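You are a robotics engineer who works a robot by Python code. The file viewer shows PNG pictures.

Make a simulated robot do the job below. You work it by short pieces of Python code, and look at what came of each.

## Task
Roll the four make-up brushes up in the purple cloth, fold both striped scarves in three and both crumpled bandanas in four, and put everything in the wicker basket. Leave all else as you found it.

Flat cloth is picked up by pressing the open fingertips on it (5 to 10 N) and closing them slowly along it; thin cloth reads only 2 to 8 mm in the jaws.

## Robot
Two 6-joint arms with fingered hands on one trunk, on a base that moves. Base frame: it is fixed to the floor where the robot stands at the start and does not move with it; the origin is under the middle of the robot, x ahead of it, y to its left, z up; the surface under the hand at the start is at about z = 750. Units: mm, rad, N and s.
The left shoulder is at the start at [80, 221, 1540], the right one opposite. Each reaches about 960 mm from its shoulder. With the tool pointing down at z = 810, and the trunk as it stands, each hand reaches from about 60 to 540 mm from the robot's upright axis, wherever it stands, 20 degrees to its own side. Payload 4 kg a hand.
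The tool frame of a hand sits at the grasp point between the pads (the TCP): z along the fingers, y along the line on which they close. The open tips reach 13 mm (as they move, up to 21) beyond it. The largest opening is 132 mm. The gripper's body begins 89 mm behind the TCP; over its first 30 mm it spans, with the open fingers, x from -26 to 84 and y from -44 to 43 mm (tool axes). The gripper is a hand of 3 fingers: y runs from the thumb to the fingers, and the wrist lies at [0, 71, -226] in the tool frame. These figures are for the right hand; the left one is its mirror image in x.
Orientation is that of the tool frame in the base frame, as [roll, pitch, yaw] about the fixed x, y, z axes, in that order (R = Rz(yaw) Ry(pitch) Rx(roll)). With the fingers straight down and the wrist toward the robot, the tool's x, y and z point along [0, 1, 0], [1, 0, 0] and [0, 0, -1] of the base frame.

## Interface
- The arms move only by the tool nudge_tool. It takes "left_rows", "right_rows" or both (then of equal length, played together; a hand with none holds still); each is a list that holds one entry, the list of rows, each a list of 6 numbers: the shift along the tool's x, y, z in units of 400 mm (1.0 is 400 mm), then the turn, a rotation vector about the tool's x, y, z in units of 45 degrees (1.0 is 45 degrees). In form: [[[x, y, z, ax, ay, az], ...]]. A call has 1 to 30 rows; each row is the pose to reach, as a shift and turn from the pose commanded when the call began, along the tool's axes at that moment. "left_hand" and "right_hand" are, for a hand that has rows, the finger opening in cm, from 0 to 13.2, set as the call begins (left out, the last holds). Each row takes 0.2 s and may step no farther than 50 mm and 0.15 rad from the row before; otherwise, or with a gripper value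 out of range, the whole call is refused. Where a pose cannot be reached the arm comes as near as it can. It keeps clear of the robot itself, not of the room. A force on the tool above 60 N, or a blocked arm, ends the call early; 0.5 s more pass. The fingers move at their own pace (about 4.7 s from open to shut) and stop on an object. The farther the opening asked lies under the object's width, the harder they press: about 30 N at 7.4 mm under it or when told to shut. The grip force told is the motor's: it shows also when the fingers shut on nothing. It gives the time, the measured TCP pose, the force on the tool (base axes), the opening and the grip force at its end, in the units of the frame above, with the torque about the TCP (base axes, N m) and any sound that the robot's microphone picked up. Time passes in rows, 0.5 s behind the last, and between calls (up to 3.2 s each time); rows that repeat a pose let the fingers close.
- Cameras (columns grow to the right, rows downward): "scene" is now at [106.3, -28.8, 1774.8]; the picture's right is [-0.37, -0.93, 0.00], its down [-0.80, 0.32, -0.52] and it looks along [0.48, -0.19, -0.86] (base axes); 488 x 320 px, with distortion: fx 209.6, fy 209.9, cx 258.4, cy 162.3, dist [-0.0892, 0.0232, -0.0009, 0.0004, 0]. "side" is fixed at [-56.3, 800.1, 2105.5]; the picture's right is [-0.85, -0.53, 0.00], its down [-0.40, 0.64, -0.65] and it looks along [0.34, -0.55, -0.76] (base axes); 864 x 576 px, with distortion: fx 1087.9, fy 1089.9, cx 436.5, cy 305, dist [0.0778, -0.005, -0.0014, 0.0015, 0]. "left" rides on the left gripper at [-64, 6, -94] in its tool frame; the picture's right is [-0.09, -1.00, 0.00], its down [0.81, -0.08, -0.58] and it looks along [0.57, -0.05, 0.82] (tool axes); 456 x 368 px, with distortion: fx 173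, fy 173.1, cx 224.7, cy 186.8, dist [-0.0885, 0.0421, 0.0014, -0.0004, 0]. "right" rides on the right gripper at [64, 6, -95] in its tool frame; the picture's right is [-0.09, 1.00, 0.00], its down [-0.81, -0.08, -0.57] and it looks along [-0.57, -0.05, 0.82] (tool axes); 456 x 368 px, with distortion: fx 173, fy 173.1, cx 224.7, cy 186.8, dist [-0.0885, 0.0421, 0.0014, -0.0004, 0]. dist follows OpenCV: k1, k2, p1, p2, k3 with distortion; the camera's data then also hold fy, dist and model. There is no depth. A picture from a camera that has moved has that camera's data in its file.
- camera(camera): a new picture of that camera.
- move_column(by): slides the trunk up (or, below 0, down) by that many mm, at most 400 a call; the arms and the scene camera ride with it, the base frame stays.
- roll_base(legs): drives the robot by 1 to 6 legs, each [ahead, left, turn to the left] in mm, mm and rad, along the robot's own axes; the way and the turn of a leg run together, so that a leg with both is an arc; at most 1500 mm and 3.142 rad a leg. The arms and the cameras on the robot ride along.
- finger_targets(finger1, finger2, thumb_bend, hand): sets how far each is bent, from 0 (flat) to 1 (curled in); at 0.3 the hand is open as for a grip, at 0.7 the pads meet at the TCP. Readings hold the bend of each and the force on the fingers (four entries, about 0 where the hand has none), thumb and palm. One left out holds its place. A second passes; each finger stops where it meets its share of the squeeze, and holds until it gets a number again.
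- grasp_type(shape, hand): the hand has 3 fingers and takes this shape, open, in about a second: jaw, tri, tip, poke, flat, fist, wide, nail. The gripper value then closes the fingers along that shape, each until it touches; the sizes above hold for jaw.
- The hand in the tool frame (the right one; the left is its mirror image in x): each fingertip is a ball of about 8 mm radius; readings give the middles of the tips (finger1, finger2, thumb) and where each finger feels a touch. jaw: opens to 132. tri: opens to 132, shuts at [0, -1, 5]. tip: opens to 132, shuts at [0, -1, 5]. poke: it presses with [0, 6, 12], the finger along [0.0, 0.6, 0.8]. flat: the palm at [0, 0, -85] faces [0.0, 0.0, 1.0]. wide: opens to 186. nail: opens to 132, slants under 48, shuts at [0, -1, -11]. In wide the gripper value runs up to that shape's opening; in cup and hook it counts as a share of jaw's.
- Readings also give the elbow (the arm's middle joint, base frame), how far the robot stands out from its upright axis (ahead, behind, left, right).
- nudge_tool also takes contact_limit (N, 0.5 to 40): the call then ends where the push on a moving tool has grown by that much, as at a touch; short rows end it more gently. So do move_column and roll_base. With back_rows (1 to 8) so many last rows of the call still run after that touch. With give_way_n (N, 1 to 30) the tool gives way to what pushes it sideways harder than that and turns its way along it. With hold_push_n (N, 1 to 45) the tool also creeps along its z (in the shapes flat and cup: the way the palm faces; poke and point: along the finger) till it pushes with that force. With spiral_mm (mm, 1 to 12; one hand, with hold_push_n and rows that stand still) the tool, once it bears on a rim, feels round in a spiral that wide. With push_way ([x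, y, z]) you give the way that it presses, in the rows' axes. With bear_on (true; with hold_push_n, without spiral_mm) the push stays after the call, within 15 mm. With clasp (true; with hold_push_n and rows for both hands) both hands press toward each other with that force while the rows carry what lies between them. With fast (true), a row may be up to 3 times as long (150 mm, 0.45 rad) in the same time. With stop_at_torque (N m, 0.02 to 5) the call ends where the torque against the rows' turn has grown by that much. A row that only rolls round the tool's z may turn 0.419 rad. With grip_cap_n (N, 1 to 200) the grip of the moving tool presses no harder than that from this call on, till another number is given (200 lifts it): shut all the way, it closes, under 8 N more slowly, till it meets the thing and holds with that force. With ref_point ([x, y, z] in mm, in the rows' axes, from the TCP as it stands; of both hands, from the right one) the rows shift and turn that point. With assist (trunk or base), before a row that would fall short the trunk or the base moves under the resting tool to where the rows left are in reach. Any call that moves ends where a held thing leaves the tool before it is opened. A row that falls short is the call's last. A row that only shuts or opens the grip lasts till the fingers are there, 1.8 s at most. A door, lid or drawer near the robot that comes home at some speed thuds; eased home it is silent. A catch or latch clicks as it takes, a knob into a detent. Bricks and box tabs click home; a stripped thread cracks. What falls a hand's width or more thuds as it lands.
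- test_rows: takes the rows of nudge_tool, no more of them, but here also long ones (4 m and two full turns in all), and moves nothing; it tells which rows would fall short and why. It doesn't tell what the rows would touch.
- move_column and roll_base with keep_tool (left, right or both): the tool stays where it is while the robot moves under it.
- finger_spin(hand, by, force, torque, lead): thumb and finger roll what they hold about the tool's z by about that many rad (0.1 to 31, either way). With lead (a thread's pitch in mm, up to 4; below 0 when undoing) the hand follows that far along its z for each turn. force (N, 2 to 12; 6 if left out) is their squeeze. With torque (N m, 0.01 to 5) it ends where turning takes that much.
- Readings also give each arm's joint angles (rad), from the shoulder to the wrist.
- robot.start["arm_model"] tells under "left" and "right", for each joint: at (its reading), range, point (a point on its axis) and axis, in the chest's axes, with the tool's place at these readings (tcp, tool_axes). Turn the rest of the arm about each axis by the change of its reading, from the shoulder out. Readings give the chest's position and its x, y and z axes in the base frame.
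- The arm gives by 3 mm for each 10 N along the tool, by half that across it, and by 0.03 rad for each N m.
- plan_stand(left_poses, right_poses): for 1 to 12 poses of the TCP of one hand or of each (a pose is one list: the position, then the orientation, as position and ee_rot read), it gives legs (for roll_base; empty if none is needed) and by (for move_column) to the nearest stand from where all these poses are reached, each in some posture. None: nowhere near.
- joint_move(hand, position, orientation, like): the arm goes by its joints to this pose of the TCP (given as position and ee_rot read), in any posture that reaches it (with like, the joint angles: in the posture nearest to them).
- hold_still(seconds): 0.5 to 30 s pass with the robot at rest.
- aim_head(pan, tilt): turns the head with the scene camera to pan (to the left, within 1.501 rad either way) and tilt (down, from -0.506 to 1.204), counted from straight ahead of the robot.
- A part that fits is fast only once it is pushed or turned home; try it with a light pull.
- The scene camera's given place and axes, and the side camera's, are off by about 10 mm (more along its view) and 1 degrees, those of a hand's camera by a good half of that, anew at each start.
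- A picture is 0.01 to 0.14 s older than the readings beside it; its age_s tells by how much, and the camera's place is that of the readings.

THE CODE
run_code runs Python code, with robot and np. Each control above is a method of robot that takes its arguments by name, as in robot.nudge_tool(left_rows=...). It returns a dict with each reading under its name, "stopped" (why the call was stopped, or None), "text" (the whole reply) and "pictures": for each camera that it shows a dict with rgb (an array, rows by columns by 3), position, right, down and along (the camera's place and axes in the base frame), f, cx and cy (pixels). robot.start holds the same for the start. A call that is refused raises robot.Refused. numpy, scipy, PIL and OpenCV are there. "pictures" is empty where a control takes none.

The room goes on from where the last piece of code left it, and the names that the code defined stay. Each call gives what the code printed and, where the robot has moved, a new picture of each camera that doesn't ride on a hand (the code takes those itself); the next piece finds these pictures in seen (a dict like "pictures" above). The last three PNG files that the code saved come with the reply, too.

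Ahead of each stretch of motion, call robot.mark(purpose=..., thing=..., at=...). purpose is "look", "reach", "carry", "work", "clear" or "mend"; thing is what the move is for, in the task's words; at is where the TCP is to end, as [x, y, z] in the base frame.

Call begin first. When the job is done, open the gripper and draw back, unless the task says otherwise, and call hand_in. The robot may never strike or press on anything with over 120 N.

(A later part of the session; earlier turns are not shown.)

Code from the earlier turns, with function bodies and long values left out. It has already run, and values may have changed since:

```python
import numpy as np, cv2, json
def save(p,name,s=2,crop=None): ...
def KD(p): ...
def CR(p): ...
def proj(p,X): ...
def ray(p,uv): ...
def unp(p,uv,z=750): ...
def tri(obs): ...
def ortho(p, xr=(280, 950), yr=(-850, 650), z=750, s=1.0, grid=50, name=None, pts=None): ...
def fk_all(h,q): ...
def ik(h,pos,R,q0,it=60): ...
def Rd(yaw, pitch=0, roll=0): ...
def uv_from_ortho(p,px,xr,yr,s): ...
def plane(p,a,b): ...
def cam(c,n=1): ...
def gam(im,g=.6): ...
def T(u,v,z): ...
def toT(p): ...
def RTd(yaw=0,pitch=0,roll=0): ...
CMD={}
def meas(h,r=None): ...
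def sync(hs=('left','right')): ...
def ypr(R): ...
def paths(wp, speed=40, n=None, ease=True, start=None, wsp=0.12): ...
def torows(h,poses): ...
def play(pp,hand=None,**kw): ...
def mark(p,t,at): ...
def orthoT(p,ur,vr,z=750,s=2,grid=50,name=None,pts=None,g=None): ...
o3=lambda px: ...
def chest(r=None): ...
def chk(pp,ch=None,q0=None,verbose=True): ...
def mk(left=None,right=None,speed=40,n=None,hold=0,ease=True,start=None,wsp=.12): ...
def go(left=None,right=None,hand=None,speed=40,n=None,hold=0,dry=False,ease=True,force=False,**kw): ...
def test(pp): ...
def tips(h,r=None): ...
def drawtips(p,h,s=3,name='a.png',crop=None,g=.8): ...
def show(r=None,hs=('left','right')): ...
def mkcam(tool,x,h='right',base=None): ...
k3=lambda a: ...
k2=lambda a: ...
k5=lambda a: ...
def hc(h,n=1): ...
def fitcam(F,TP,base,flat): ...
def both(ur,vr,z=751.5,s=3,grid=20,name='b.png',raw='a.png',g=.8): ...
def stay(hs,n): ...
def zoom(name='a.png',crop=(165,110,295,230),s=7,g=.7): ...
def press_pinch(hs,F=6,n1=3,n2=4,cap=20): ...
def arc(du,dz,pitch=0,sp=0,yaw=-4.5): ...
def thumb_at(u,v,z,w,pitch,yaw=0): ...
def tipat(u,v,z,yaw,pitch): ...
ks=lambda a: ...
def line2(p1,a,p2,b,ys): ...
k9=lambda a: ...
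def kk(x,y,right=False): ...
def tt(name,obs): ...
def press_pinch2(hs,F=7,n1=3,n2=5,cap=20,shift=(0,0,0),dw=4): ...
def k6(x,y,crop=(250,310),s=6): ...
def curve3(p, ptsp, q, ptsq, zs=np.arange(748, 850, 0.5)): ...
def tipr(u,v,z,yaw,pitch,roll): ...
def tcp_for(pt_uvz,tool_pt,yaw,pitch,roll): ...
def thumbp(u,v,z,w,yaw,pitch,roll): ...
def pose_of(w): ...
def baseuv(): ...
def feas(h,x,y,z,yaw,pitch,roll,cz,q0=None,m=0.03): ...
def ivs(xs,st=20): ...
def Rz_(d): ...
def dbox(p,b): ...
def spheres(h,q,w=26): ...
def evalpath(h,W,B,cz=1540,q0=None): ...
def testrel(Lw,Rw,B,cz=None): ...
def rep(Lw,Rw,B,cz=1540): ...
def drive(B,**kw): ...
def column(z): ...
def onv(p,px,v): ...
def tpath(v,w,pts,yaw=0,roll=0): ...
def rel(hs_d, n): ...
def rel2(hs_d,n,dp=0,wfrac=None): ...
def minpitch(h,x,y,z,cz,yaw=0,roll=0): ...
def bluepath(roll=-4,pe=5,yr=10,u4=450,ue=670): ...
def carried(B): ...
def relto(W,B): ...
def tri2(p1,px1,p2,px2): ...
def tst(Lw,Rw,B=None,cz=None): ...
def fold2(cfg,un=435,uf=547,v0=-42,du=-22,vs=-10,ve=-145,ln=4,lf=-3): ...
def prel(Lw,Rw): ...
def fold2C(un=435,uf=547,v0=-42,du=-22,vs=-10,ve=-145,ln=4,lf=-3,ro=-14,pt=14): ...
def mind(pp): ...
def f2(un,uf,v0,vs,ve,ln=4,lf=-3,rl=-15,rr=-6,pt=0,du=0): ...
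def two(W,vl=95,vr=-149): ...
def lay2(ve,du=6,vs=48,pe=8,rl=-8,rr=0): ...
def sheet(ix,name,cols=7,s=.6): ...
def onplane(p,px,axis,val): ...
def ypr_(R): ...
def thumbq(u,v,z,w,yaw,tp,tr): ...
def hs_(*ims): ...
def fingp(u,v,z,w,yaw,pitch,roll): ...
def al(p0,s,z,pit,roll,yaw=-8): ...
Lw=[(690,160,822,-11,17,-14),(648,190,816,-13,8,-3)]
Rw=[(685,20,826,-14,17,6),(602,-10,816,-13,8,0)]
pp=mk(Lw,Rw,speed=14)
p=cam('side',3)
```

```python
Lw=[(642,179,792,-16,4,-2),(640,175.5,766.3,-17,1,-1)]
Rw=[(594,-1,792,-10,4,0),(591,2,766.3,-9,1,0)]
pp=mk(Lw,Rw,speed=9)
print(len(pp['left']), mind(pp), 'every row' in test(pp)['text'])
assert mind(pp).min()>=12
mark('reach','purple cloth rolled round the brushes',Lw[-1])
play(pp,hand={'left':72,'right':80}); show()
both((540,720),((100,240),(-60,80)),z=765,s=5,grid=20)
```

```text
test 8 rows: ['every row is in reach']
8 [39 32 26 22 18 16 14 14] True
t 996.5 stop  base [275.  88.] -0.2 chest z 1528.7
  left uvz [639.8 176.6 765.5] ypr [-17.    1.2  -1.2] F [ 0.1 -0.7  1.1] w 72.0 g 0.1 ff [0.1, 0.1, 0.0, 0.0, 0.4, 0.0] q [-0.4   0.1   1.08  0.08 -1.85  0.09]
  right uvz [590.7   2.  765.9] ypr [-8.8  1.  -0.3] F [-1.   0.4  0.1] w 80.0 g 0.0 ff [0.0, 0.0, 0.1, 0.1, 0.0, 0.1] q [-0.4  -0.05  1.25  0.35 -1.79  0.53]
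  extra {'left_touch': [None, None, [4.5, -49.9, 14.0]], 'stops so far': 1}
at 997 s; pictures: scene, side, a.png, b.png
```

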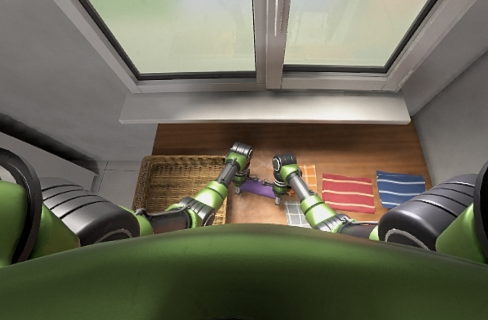

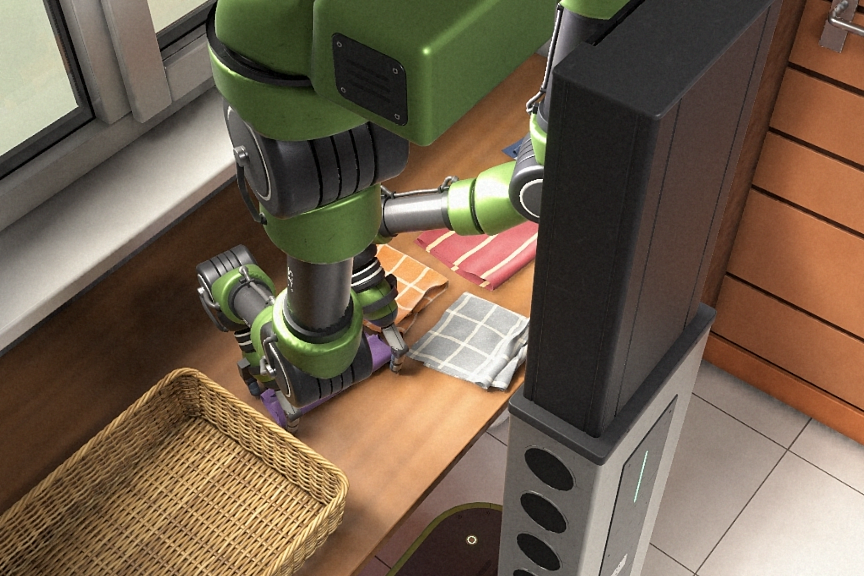

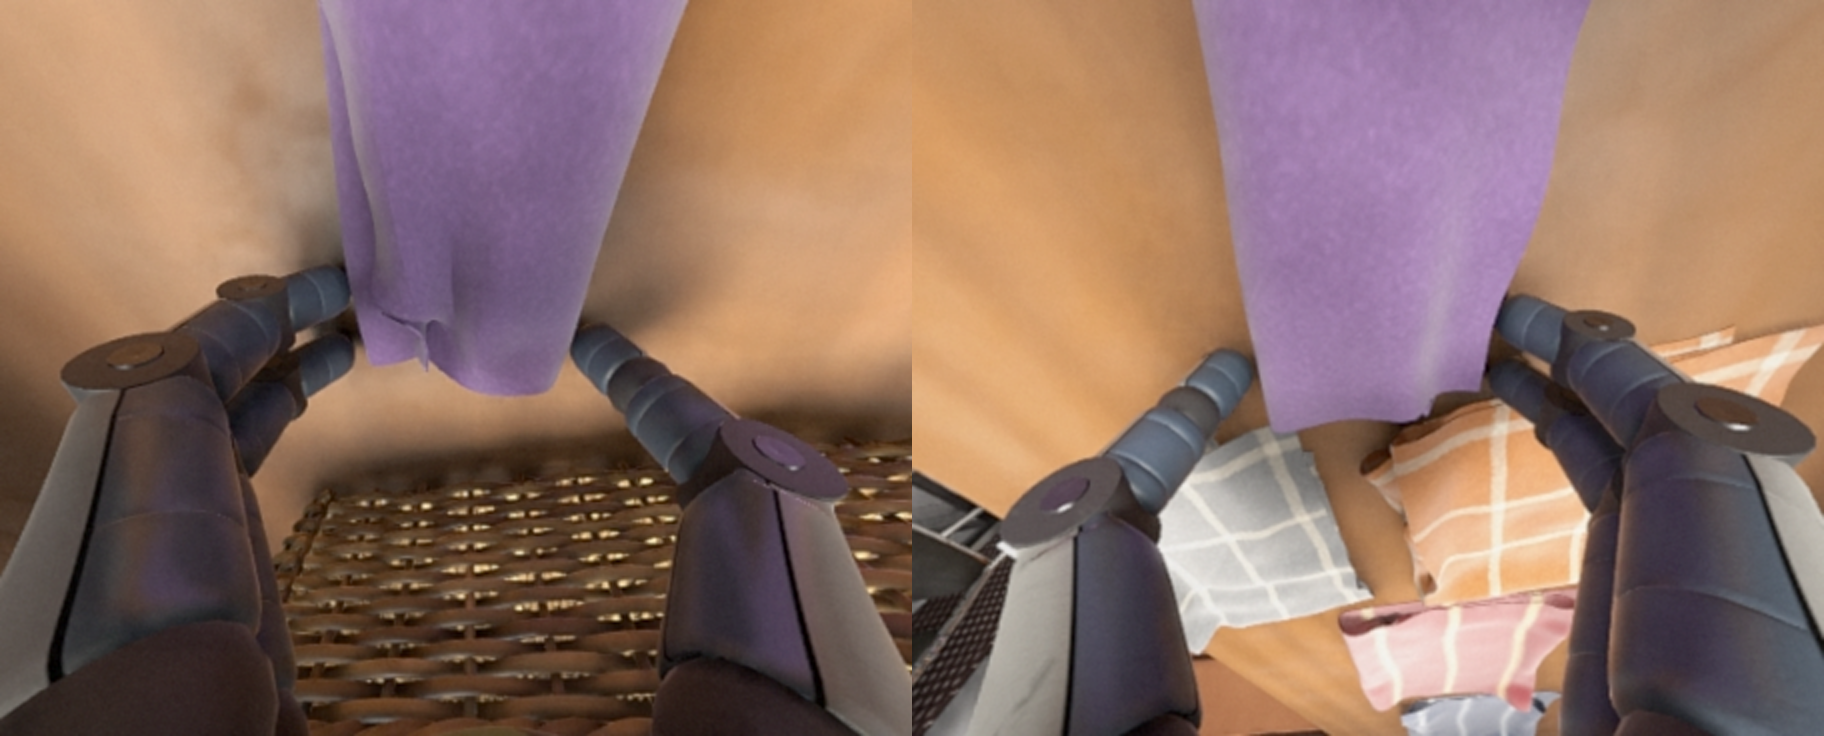

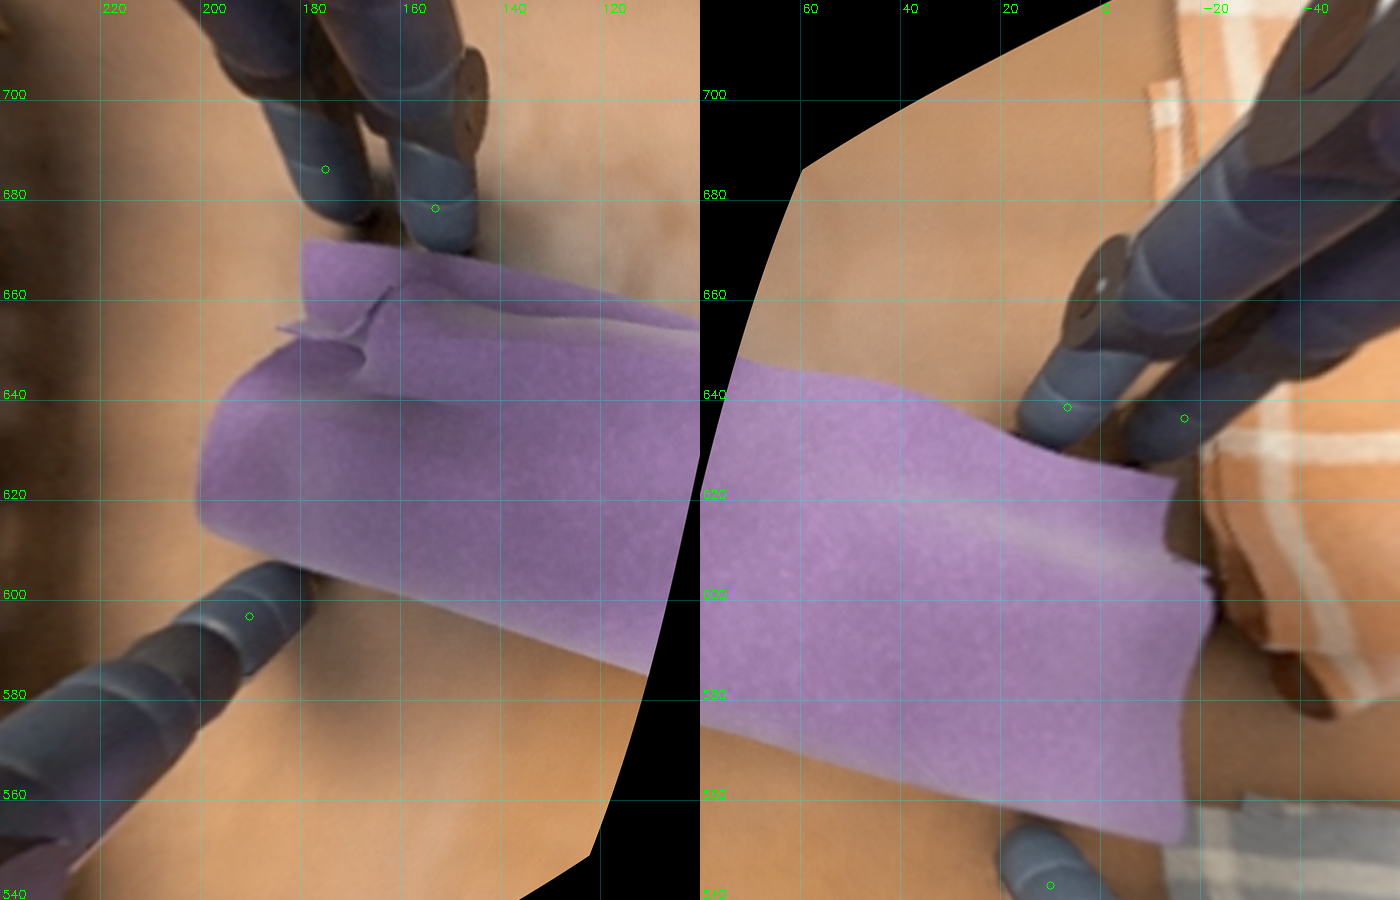

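```python
mark('reach','purple cloth rolled round the brushes',(640,175.5,766))
play(stay(['left','right'],8),hand={'left':30,'right':32},grip_cap_n=8); show()
both((540,720),((100,240),(-60,80)),z=770,s=5,grid=20)
```

```text
t 999.3 stop  base [275.  88.] -0.2 chest z 1528.7
  left uvz [639.6 176.8 765.5] ypr [-17.    1.2  -1.2] F [-0.  -0.6  0.5] w 25.0 g 0.5 ff [0.1, 0.1, 0.1, 0.1, 0.0, 0.1] q [-0.4   0.1   1.08  0.08 -1.85  0.09]
  right uvz [590.4   1.6 765.7] ypr [-8.8  1.  -0.3] F [-0.7  0.1  0.2] w 32.5 g 2.6 ff [0.3, 0.1, 0.0, 0.0, 0.1, 0.0] q [-0.4  -0.05  1.25  0.35 -1.79  0.53]
  extra {'left_mean force': [-0.03, -0.49, 0.74], 'right_mean force': [-0.68, 0.39, 0.08], 'right_touch': [[14.5, 16.1, 7.3], None, None], 'stops so far': 1}
at 1000 s; pictures: scene, side, a.png, b.png
```

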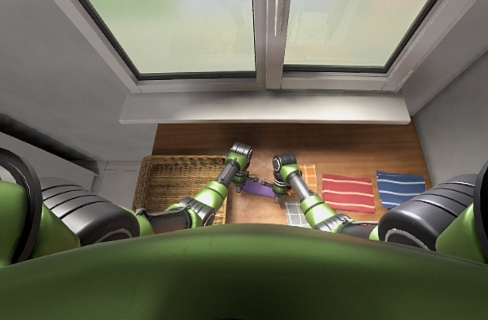

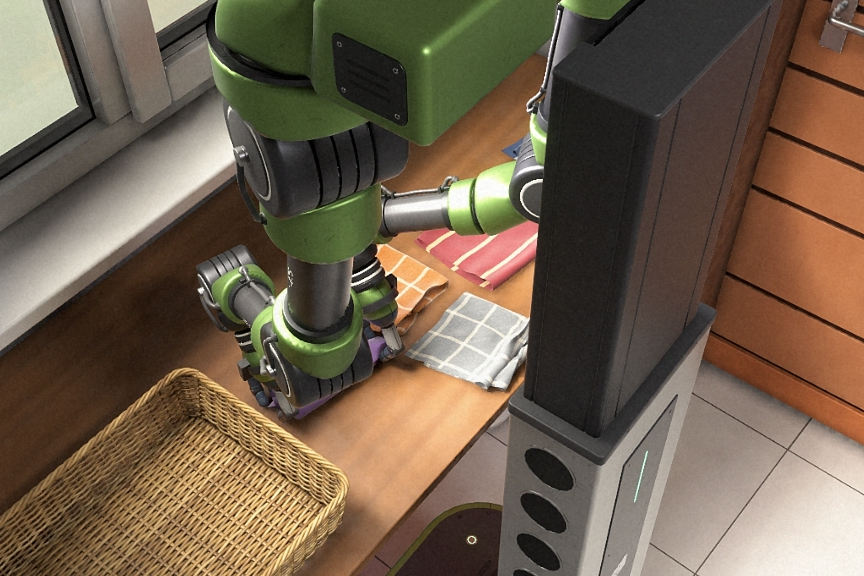

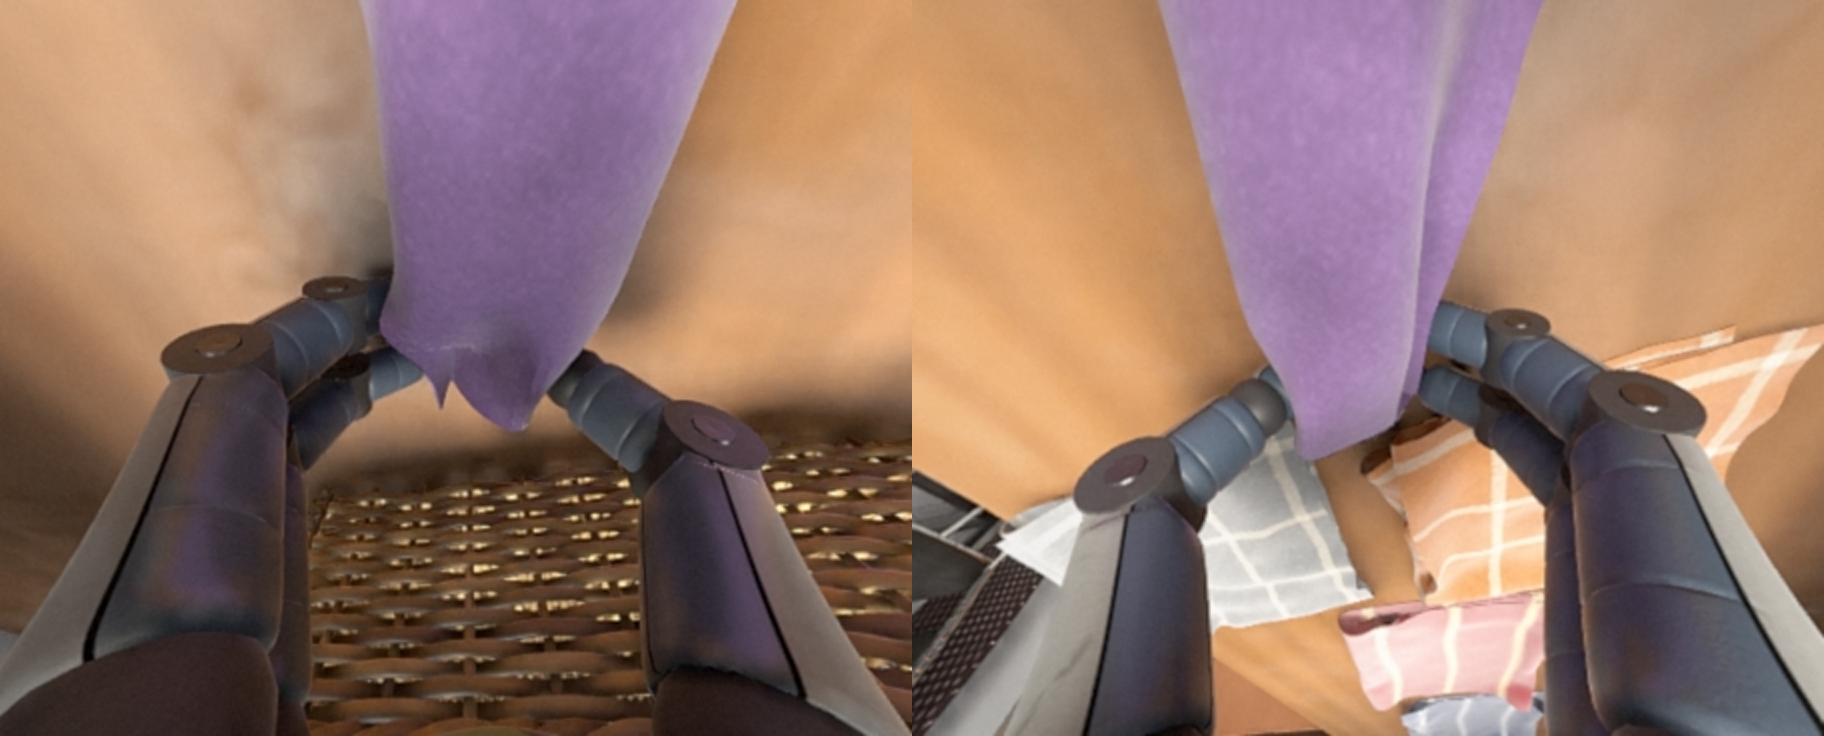

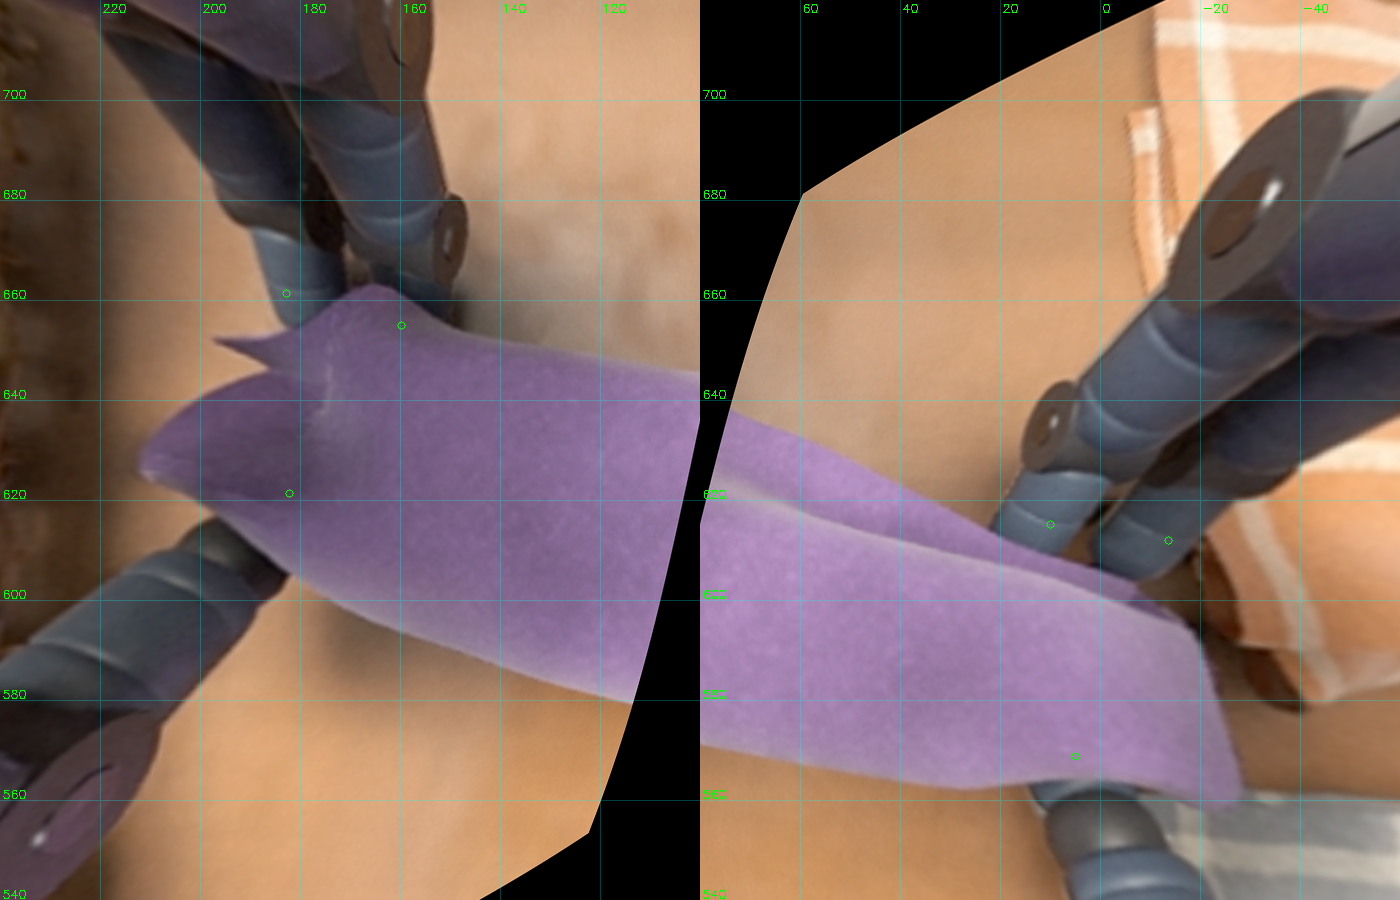

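```python
play(stay(['left','right'],8),hand={'left':0,'right':0},grip_cap_n=8); show()
both((540,720),((100,240),(-60,80)),z=775,s=5,grid=20)
print(np.round(toT(tips('left')),1),np.round(toT(tips('right')),1))
```

```text
t 1002.6 stop  base [275.  88.] -0.2 chest z 1528.7
  left uvz [639.6 176.8 765.6] ypr [-17.    1.2  -1.2] F [-0.3 -0.9  0.7] w 5.2 g 7.6 ff [0.0, 0.1, 0.1, 0.0, 0.1, 0.1] q [-0.4   0.1   1.08  0.08 -1.85  0.09]
  right uvz [590.4   1.6 766.1] ypr [-8.8  1.1 -0.3] F [-0.5  0.3  1.7] w 22.1 g 3.6 ff [1.2, 0.0, 0.0, 0.1, 0.4, 0.1] q [-0.4  -0.05  1.25  0.35 -1.79  0.53]
  extra {'left_mean force': [-0.02, -0.65, 0.44], 'right_mean force': [-0.63, 0.32, 0.87], 'right_touch': [[13.7, 14.2, 8.7], None, [3.7, -10.9, 7.7]], 'stops so far': 1}
[[644.2 163.4 762. ]
 [648.4 187.5 762.8]
 [633.9 178.6 764.2]] [[611.4   9.8 761.2]
 [605.5 -13.1 761.2]
 [573.6   4.7 762.3]]
at 1003 s; pictures: scene, side, a.png, b.png
```

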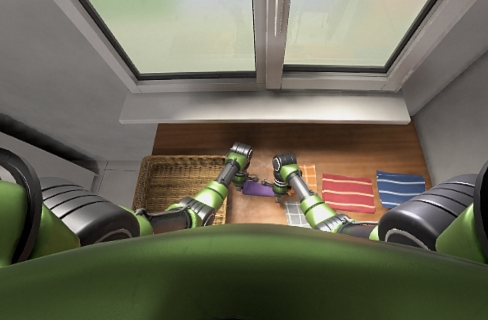

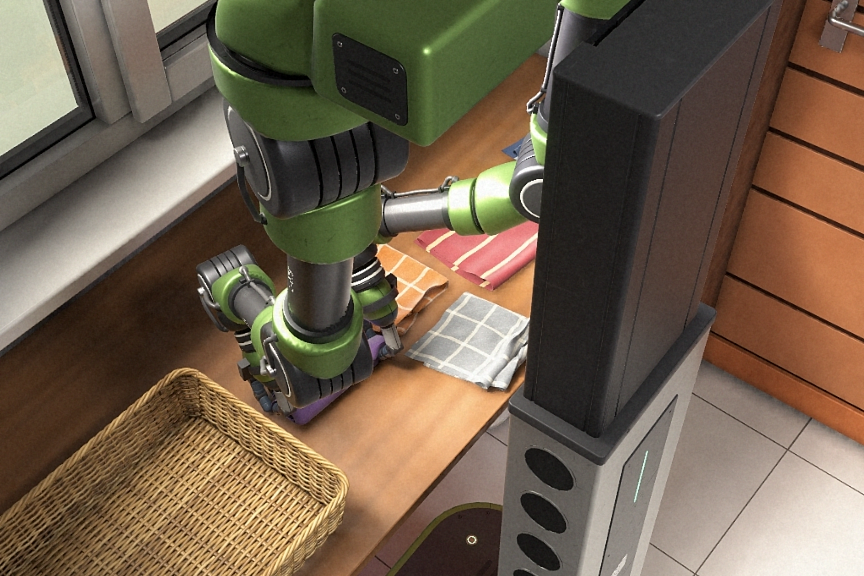

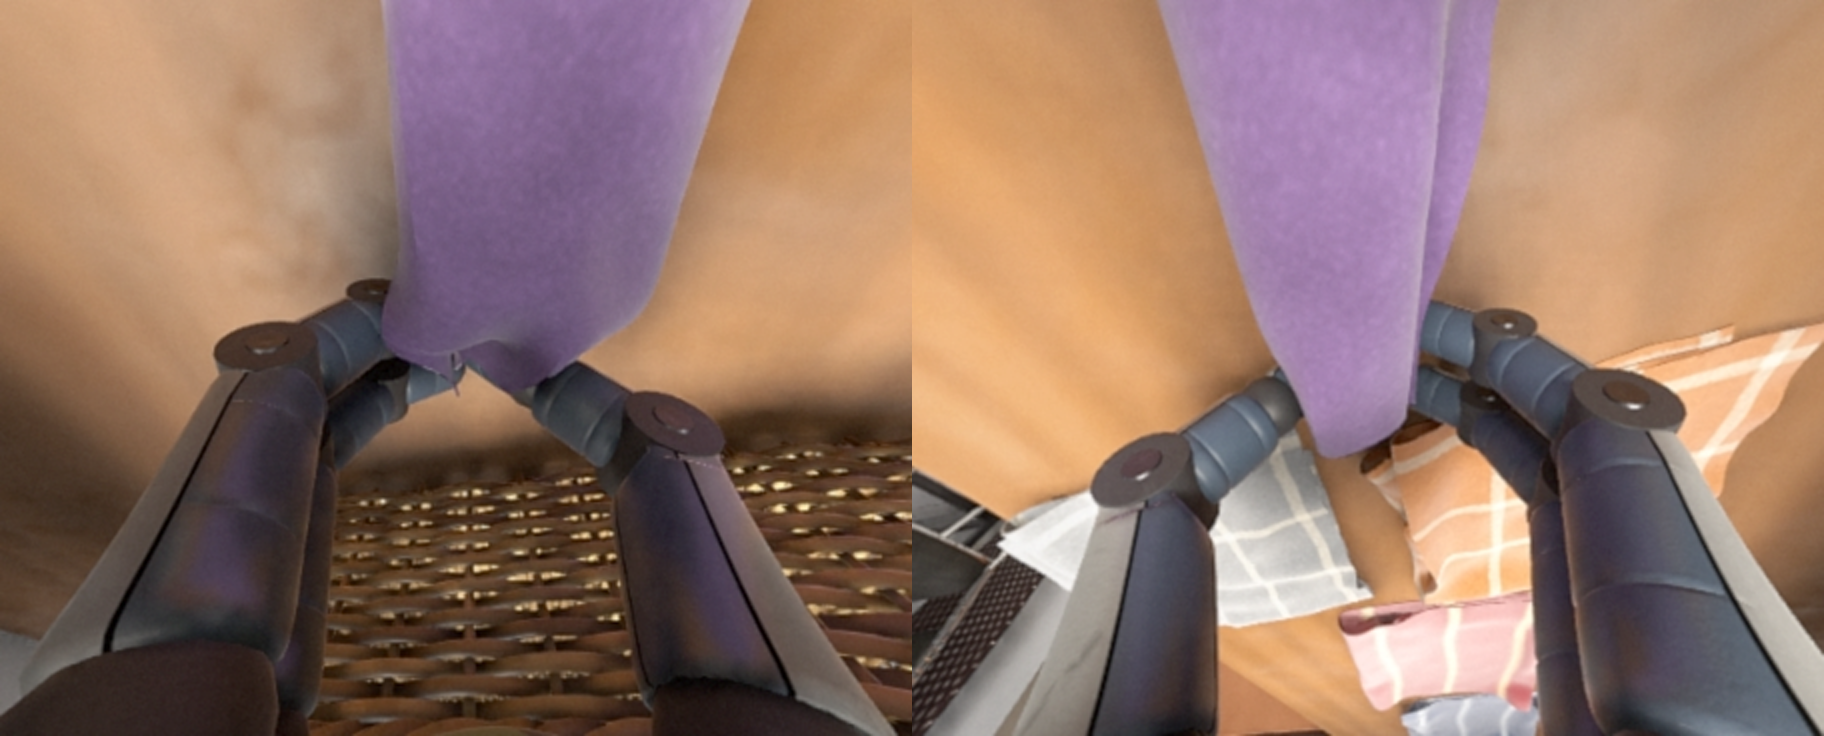

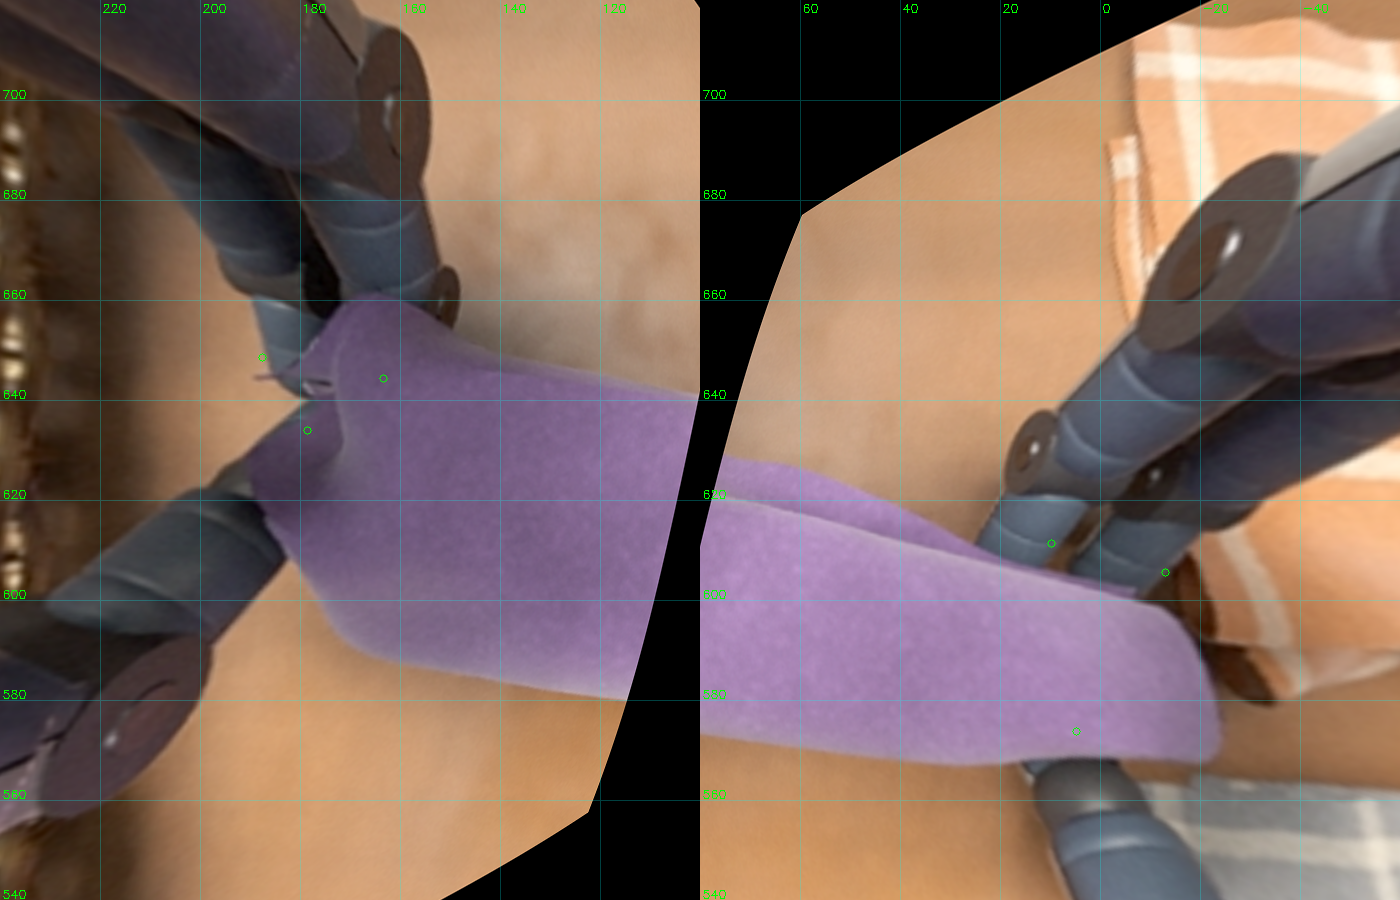

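```python
mark('carry','purple cloth rolled round the brushes',(640,176,784))
play(stay(['left'],3),grip_cap_n=20); show()
Lw=[(640,176,784,-17,2.5,-1)]
Rw=[(591,2,784,-9,2.5,0)]
pp=mk(Lw,Rw,speed=4)
print(len(pp['left']), mind(pp))
play(pp); show()
both((540,720),((100,240),(-60,80)),z=790,s=5,grid=20)
p=cam('side',3); save(p,'c.png',4,(200,300,440,480))
```

```text
t 1003.6 stop  base [275.  88.] -0.2 chest z 1528.7
  left uvz [639.5 176.7 765.5] ypr [-17.    1.1  -0.8] F [ 0.2 -0.9  1.8] w 2.3 g 8.8 ff [0.0, 0.1, 0.0, 0.1, 0.1, 0.0] q [-0.4   0.1   1.08  0.07 -1.85  0.1 ]
  right uvz [590.4   1.6 766. ] ypr [-8.8  1.1 -0.3] F [-0.1  0.4  1.3] w 21.6 g 3.9 ff [0.9, 0.0, 0.0, 0.1, 0.3, 0.0] q [-0.4  -0.05  1.25  0.35 -1.79  0.53]
  extra {'left_mean force': [-0.2, -0.89, 1.15], 'right_mean force': [-0.48, 0.42, 1.37], 'right_touch': [[13.5, 13.0, 9.3], None, None], 'stops so far': 1}
6 [14 14 14 14 14 14]
t 1005.5 stop  base [275.  88.] -0.2 chest z 1528.7
  left uvz [639.2 176.6 782.9] ypr [-17.    2.4  -0.7] F [-0.5 -0.8 -0.9] w 0.0 g 13.5 ff [0.1, 0.1, 0.1, 0.1, 0.0, 0.0] q [-0.41  0.06  1.19  0.07 -1.9   0.11]
  right uvz [590.6   1.9 782.8] ypr [-8.8  2.4 -0.2] F [-1.  -0.2 -1. ] w 14.7 g 5.3 ff [0.0, 0.1, 0.0, 0.1, 0.1, 0.1] q [-0.41 -0.08  1.35  0.35 -1.82  0.55]
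  extra {'stops so far': 1}
at 1007 s; pictures: scene, side, a.png, b.png, c.png
```

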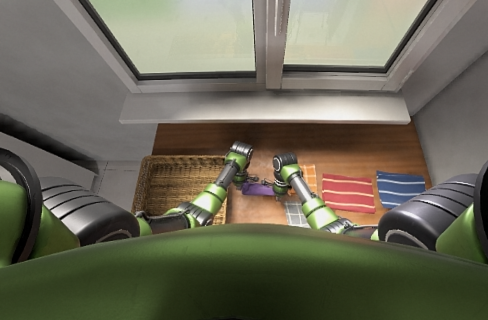

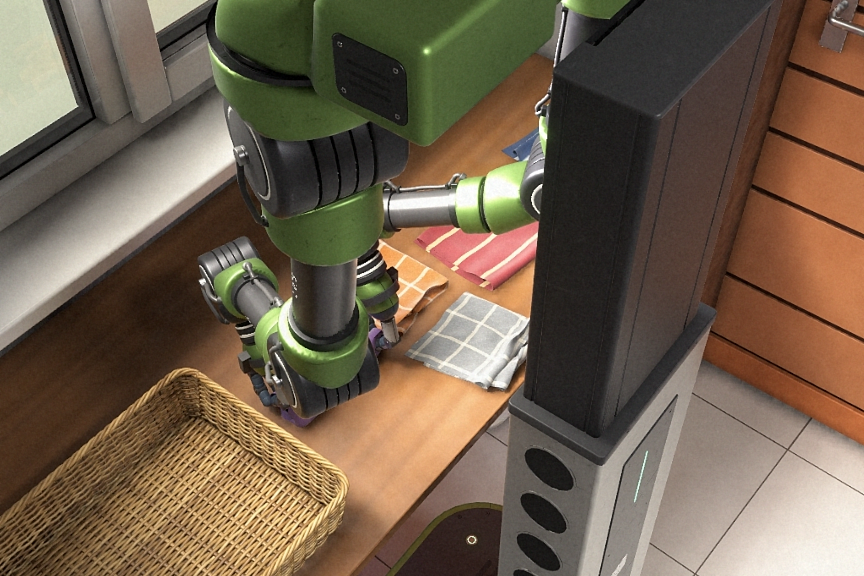

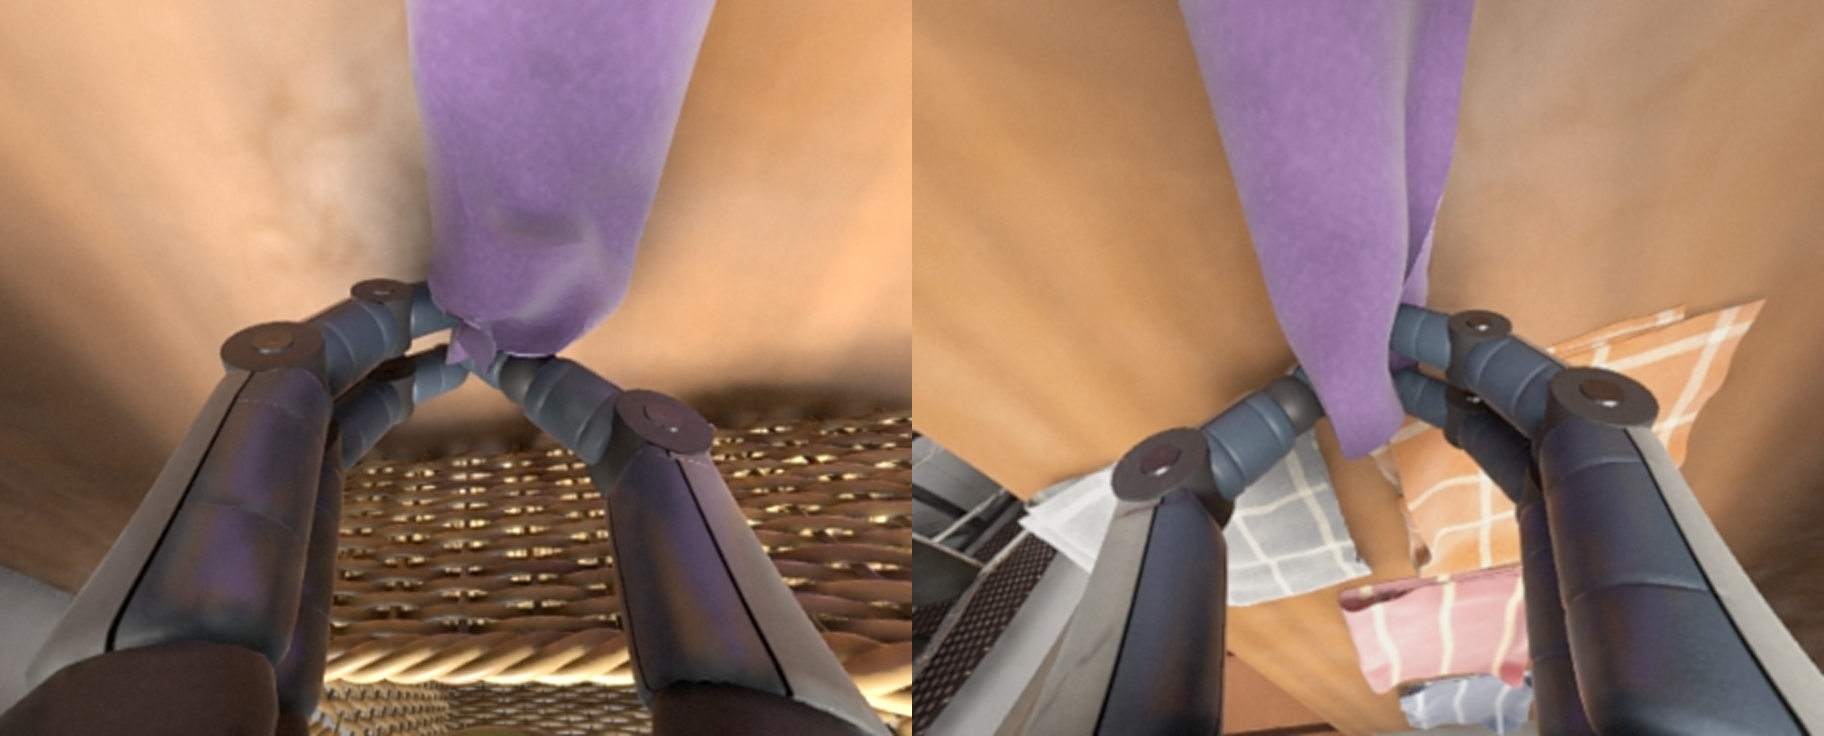

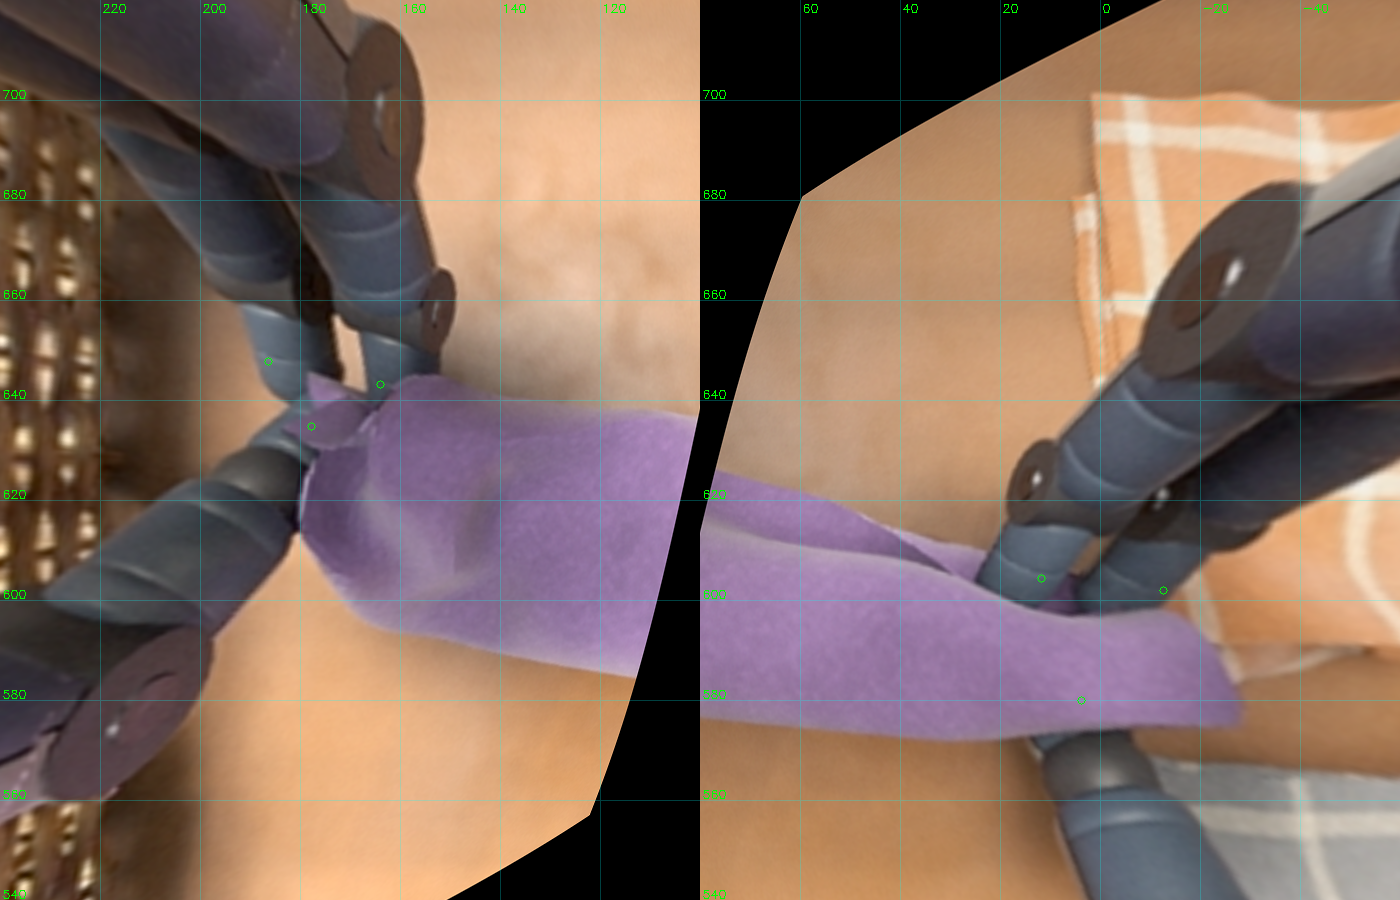

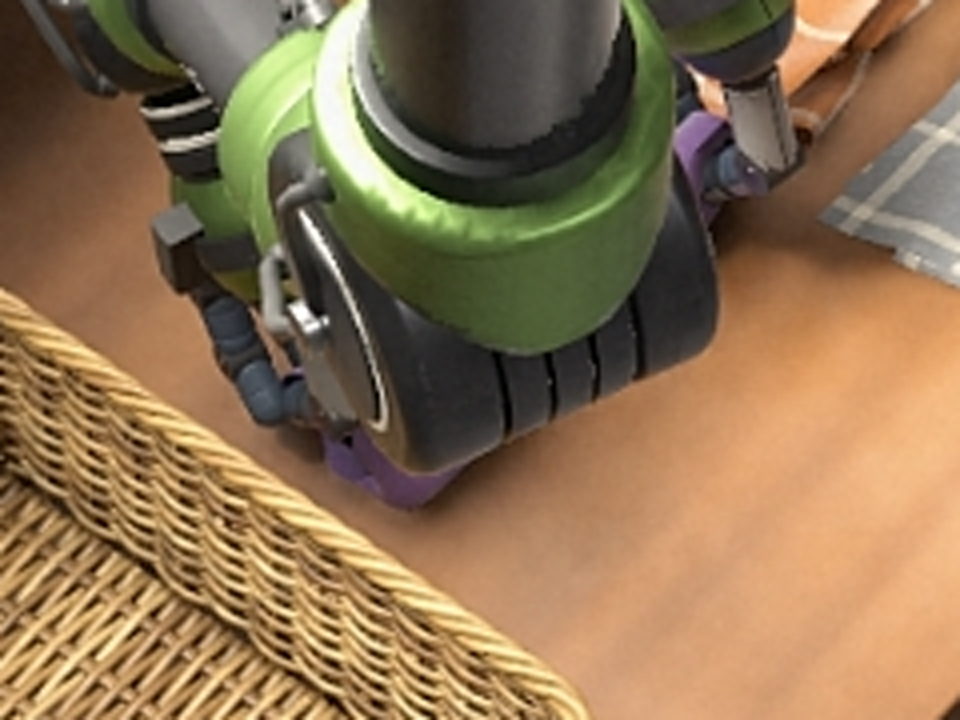

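```python
Lw=[(634,180,783,-15,2,-2),(619,180,781,-12,2,-4),(617,163,774,-10,1.5,-6),(614,146,767.5,-10,1,-7)]
Rw=[(591,2,784,-9,2.5,2),(591,2,784,-9,2.5,6),(591,2,784,-9,2.5,11),(591,2,784,-9,2.5,15)]
pp=mk(Lw,Rw,speed=5)
for h in pp: pp[h]=[CMD[h]]*4+pp[h]
print(len(pp['left']), mind(pp), 'every row' in test(pp)['text'])
assert mind(pp).min()>=11
mark('mend','purple cloth rolled round the brushes',Lw[-1])
play(pp,hand={'left':74}); show()
both((540,720),((80,220),(-60,80)),z=772,s=5,grid=20)
p=cam('side',3); save(p,'c.png',4,(200,300,440,480))
```

```text
test 18 rows: ['every row is in reach']
18 [14 14 14 14 17 21 23 25 28 31 31 29 27 26 25 23 22 22] True
t 1015.4 stop  base [275.  88.] -0.2 chest z 1528.7
  left uvz [613.7 146.9 766.8] ypr [-10.1   1.1  -6.9] F [-0.8  0.5 -0.2] w 73.3 g 0.0 ff [0.1, 0.1, 0.0, 0.0, 0.0, 0.0] q [-0.42  0.03  1.16  0.24 -1.82  0.18]
  right uvz [590.4   2.2 783.6] ypr [-9.   2.3 14.8] F [-0.5  0.1 -0.5] w 3.6 g 8.9 ff [0.1, 0.1, 0.0, 0.0, 0.0, 0.0] q [-0.23 -0.12  1.35  0.46 -1.81  0.27]
  extra {'stops so far': 1}
at 1016 s; pictures: scene, side, a.png, b.png, c.png
```

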